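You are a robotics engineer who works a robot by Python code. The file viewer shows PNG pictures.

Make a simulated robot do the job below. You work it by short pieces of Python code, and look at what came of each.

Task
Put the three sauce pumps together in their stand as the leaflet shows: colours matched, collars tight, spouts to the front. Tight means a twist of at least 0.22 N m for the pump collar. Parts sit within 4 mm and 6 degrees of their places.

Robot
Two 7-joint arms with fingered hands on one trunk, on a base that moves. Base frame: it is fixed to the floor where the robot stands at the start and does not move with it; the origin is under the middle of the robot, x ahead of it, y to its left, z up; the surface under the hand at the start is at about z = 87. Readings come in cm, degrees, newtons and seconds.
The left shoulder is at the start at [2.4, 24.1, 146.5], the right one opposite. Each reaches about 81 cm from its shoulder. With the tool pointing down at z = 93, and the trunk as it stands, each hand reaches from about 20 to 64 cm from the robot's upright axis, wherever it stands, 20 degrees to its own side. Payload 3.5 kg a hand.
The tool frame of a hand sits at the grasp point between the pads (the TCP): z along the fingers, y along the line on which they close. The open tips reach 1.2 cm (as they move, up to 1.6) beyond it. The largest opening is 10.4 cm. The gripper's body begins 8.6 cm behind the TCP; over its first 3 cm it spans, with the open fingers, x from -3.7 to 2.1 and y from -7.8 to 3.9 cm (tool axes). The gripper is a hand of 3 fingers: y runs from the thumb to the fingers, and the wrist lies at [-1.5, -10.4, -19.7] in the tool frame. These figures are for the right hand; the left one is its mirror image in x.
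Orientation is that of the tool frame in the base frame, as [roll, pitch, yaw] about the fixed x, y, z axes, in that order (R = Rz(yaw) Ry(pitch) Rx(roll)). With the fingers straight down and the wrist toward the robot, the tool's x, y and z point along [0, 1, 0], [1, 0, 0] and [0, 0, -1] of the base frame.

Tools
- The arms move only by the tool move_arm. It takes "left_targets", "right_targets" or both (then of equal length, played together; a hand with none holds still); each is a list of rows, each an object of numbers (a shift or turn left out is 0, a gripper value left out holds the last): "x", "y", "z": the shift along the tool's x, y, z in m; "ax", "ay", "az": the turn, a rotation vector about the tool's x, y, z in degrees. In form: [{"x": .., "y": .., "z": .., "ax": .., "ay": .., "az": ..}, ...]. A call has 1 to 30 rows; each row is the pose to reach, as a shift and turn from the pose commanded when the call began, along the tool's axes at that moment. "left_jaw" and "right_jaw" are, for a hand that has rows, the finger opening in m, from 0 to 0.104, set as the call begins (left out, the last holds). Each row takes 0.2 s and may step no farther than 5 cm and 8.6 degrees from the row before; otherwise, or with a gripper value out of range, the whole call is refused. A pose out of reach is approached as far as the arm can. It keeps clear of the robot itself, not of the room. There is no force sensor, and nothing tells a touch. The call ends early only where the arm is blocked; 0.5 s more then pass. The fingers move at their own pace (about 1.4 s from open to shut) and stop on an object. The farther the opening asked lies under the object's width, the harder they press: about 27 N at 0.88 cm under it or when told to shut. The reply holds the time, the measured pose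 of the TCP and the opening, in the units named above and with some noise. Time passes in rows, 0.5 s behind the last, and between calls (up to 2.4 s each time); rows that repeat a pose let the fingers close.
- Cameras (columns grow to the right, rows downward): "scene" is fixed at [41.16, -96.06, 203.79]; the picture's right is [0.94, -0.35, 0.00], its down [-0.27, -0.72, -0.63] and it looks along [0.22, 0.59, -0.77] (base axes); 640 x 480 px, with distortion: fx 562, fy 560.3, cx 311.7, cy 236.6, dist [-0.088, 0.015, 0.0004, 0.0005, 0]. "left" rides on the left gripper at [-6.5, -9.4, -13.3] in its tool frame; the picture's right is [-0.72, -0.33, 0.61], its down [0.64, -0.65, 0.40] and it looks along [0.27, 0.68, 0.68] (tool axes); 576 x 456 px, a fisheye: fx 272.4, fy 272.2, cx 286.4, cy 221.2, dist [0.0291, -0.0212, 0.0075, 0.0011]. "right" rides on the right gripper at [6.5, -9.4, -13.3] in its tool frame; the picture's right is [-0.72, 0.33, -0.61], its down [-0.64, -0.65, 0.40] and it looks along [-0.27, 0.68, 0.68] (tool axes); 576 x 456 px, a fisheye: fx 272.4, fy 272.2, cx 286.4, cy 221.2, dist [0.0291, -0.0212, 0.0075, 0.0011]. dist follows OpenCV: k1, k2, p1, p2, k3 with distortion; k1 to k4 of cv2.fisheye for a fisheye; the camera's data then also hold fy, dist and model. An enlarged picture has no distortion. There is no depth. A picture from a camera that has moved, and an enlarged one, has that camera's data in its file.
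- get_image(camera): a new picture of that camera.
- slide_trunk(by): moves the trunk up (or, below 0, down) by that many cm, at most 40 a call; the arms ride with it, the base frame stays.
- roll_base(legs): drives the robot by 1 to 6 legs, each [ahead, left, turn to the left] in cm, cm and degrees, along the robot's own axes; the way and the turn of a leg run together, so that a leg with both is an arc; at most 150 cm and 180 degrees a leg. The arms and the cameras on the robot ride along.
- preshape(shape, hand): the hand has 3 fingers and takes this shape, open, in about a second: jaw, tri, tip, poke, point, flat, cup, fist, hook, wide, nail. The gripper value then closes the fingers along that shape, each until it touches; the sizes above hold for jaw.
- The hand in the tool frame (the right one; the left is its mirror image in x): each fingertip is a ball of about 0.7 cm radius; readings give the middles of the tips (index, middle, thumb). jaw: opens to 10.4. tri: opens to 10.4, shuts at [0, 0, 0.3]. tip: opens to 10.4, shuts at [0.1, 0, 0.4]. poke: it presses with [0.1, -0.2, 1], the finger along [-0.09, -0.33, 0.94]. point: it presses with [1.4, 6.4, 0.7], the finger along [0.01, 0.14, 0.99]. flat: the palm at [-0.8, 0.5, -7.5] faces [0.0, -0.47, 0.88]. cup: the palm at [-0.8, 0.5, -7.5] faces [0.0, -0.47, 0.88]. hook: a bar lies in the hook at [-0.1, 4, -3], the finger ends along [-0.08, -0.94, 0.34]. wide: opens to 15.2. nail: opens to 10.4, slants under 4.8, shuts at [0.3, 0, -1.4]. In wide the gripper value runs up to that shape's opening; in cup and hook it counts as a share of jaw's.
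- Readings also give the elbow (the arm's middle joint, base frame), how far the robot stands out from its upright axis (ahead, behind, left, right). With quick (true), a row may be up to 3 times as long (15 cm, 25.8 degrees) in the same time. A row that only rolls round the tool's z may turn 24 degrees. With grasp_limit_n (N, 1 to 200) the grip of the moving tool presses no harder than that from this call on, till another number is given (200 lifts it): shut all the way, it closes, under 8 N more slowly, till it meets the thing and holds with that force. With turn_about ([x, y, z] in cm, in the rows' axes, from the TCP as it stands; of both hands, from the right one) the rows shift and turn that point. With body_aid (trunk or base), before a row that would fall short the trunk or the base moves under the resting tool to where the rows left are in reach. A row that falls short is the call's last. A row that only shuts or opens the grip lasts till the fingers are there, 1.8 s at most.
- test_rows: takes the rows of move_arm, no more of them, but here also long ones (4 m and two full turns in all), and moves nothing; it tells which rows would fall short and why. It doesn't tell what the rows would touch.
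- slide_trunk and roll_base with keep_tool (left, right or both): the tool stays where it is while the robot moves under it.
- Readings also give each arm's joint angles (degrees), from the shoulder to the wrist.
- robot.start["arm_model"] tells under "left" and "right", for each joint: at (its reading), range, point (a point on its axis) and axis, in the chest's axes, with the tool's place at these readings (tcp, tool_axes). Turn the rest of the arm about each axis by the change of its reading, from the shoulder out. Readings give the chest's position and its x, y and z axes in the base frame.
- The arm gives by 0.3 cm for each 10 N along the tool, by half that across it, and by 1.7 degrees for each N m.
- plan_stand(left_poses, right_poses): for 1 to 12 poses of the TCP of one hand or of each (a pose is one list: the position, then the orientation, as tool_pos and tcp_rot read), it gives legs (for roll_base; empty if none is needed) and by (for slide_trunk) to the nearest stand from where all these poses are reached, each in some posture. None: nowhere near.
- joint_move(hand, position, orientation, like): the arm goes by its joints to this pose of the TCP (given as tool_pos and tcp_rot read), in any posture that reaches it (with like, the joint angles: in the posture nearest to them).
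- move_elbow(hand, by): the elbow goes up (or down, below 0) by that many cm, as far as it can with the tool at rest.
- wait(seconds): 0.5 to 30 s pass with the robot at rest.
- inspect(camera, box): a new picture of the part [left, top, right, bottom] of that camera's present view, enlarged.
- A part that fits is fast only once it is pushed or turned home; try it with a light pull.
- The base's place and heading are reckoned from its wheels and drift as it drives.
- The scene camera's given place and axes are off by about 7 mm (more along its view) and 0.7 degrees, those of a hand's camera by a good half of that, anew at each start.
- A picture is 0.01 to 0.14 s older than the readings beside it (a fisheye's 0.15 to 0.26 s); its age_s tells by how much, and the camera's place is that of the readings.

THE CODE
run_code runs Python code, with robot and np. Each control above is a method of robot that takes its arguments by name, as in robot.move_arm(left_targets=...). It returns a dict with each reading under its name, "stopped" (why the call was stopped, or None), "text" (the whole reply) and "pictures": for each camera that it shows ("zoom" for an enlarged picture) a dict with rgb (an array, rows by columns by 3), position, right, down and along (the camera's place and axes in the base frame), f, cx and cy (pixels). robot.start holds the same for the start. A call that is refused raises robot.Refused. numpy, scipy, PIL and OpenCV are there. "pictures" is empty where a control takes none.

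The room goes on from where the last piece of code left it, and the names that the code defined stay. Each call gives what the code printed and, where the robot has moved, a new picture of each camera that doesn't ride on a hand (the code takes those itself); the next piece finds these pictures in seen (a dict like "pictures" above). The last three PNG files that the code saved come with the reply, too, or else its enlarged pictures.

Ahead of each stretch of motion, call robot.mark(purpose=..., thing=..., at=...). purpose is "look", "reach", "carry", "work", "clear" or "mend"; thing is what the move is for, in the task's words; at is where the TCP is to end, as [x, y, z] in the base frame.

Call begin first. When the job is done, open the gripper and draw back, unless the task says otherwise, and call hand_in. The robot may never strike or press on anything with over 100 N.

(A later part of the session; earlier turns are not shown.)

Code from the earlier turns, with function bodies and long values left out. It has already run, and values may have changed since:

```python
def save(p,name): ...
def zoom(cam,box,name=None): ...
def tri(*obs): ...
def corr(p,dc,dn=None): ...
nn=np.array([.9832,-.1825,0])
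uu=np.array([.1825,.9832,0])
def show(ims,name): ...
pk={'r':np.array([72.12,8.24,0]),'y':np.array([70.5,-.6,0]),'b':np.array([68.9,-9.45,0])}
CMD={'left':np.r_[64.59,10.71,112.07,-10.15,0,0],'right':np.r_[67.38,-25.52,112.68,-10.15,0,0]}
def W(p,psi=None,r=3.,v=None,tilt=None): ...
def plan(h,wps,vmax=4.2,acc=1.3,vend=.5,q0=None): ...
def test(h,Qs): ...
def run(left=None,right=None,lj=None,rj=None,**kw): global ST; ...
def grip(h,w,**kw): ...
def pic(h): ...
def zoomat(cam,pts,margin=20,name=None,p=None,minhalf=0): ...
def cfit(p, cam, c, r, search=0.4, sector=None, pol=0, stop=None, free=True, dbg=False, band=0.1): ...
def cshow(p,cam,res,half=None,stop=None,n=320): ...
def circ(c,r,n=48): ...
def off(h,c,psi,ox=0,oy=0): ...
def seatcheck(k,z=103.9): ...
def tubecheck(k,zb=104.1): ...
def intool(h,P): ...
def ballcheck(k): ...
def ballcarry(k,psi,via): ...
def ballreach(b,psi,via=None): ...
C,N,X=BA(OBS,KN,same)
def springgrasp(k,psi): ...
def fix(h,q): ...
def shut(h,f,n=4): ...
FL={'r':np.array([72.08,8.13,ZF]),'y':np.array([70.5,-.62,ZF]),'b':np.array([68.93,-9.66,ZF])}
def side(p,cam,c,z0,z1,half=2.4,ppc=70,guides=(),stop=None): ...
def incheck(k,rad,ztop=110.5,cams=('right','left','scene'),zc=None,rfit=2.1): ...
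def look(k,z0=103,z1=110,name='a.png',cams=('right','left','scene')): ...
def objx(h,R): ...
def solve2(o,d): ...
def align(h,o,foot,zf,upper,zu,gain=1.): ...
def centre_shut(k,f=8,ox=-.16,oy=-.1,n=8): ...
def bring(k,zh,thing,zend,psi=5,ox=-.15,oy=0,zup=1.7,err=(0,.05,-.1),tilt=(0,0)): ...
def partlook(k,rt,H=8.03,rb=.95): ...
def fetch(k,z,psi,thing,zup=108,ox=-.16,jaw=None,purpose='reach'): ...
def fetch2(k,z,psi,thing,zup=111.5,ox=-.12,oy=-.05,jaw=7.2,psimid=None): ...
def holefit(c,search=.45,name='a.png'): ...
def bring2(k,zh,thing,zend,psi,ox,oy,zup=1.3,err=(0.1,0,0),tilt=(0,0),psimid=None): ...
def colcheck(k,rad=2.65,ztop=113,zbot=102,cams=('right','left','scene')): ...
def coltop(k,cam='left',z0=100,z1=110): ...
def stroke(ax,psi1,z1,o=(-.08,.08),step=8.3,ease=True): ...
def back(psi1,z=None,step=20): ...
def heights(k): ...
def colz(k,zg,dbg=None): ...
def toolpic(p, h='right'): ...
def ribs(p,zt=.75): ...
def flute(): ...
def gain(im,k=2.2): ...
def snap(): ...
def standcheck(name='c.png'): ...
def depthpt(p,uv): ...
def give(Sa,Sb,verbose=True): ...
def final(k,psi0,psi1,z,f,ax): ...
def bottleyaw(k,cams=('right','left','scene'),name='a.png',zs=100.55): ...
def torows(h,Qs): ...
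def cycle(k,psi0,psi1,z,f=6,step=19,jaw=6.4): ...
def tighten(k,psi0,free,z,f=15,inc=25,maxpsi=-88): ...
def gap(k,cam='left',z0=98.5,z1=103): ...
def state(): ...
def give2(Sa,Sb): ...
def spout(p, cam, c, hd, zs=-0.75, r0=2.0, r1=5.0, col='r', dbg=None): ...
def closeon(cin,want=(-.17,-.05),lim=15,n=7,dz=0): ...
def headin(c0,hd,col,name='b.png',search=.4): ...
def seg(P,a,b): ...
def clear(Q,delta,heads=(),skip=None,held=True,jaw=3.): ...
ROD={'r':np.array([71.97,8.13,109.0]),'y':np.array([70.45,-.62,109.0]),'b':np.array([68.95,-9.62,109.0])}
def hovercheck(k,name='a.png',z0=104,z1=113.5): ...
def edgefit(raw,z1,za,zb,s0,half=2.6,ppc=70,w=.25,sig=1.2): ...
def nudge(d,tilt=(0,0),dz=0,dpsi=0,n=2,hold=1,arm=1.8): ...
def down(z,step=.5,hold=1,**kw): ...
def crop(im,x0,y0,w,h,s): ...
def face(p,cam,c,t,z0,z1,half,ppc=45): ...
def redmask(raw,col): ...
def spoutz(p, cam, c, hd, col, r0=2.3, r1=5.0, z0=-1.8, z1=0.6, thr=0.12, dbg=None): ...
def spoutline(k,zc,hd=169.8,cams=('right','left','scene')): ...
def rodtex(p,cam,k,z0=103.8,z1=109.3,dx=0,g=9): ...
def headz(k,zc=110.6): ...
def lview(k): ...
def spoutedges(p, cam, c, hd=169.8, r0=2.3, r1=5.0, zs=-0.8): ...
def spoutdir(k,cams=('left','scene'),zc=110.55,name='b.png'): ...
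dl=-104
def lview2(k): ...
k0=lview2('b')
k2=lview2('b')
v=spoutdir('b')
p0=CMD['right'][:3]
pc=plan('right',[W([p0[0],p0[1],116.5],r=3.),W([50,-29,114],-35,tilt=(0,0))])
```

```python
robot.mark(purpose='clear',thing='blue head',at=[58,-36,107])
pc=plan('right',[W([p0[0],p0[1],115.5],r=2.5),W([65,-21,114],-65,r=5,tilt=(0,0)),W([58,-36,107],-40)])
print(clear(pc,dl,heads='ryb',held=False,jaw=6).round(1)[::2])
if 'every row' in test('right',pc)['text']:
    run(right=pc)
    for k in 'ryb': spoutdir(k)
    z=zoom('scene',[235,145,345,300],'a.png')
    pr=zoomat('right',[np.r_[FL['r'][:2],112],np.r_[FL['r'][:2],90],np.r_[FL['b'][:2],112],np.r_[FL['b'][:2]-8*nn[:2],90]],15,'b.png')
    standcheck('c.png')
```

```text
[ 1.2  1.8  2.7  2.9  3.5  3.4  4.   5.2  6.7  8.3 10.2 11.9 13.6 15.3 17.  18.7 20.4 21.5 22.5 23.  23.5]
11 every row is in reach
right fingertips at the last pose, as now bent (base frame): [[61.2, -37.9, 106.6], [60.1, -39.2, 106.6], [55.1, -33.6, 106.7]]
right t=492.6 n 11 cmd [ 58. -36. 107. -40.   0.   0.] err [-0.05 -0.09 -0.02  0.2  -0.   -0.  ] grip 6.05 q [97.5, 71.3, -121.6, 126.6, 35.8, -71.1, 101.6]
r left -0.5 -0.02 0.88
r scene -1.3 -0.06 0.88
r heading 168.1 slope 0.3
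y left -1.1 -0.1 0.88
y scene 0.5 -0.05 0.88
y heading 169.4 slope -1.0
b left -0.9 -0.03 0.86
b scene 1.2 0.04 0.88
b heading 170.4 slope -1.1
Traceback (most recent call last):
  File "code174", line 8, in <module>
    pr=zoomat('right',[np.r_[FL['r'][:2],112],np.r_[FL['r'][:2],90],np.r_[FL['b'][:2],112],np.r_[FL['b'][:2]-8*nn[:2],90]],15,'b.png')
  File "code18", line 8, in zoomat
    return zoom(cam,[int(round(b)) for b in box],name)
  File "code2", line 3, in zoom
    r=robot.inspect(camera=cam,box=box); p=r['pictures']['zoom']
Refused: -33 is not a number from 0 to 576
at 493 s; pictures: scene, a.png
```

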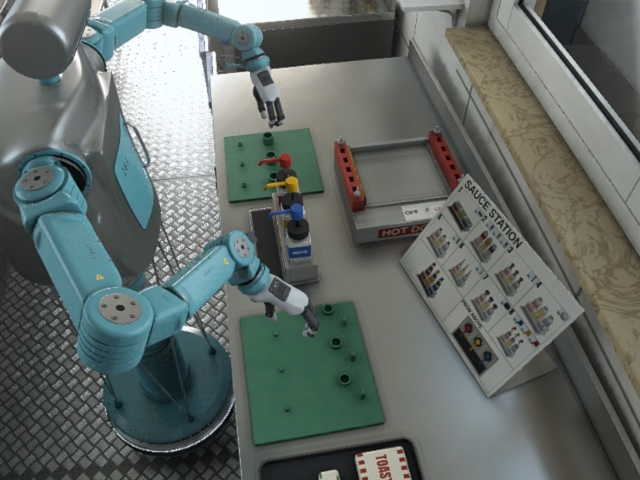

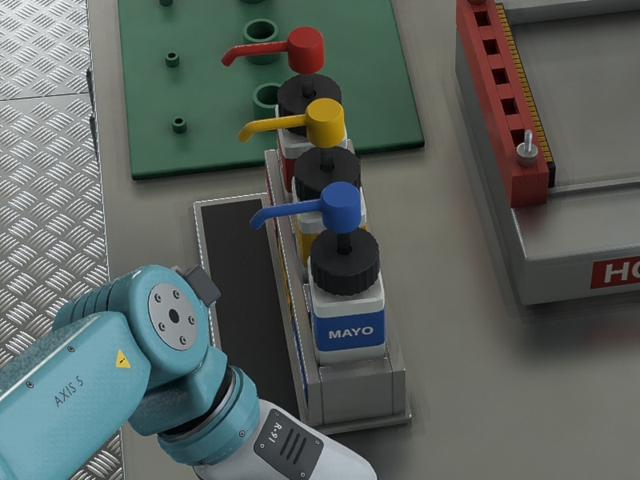

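```python
ims=[]
for k in 'ryb':
    res={}
    for nm,z_,r_ in (('head',110.55,1.3),('collar',104.25,.62)):
        obs=[]
        for cam in ('scene','left'):
            c=np.r_[ROD[k][:2],z_]; p=zoomat(cam,[c],{'scene':16,'left':24}[cam])
            f=cfit(p,cam,c,r_,search=.45,free=False); obs.append((corr(p,C[cam]),f[3]))
            if nm=='head': ims.append(cshow(p,cam,f,2.2,n=200))
        P_,e_=tri(*obs); res[nm]=P_
        print(k,nm,P_.round(2),e_.round(2),'off pocket (nn,uu)',round((P_-pk[k])@nn,2),round((P_-pk[k])@uu,2))
    print('  head above collar',round(res['head'][2]-res['collar'][2],2))
show(ims,'a.png')
standcheck('c.png')
pl_=zoomat('left',[np.r_[FL['r'][:2],112],np.r_[FL['r'][:2],88],np.r_[FL['b'][:2],112],np.r_[FL['b'][:2]-8*nn[:2],90]],15,'b.png')
```

```text
r head [ 71.92   8.22 110.53] [0.15 0.15] off pocket (nn,uu) -0.19 -0.06
r collar [ 72.     8.21 104.27] [0.14 0.14] off pocket (nn,uu) -0.12 -0.06
  head above collar 6.26
y head [ 70.65  -0.42 110.53] [0.17 0.17] off pocket (nn,uu) 0.11 0.2
y collar [ 70.63  -0.49 104.3 ] [0.14 0.14] off pocket (nn,uu) 0.1 0.13
  head above collar 6.23
b head [ 68.83  -9.5  110.55] [0.18 0.18] off pocket (nn,uu) -0.06 -0.06
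b collar [ 68.98  -9.46 104.29] [0.15 0.15] off pocket (nn,uu) 0.08 0.0
  head above collar 6.26
at 493 s; pictures: a.png, c.png, b.png
```

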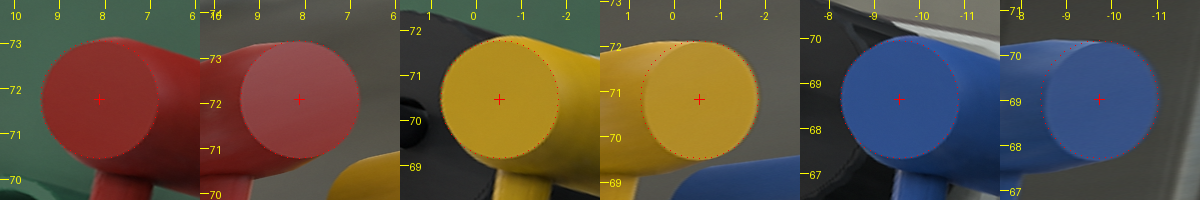

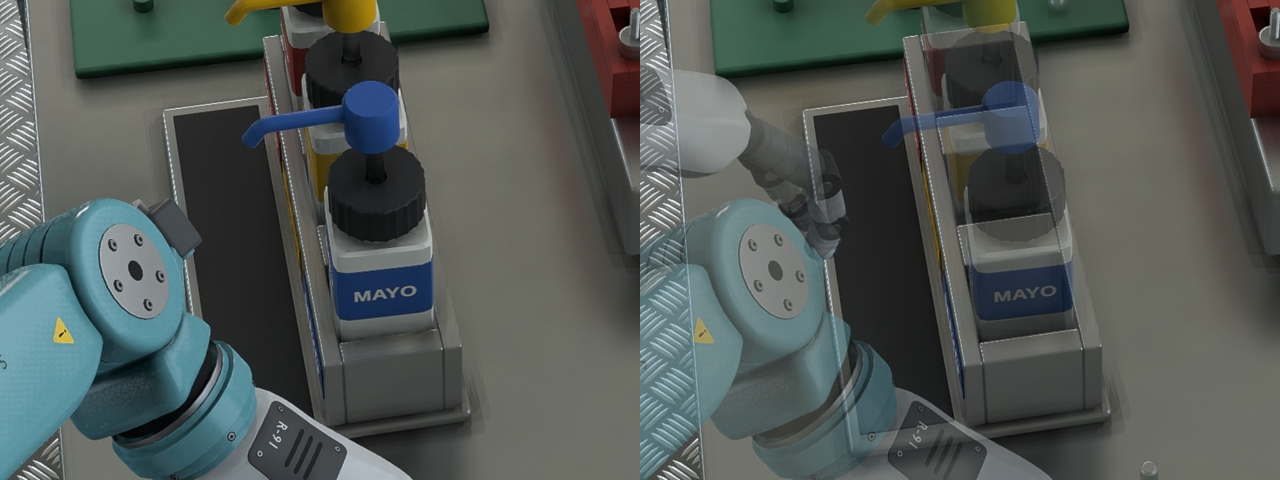

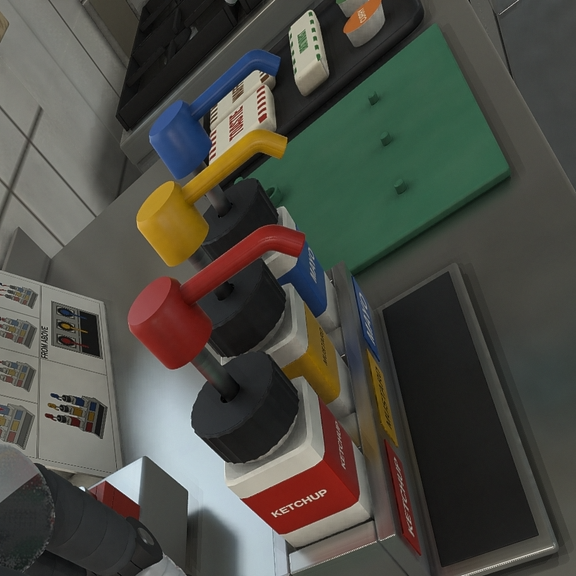

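Request:
hand_in()

```text
Handed in.
```

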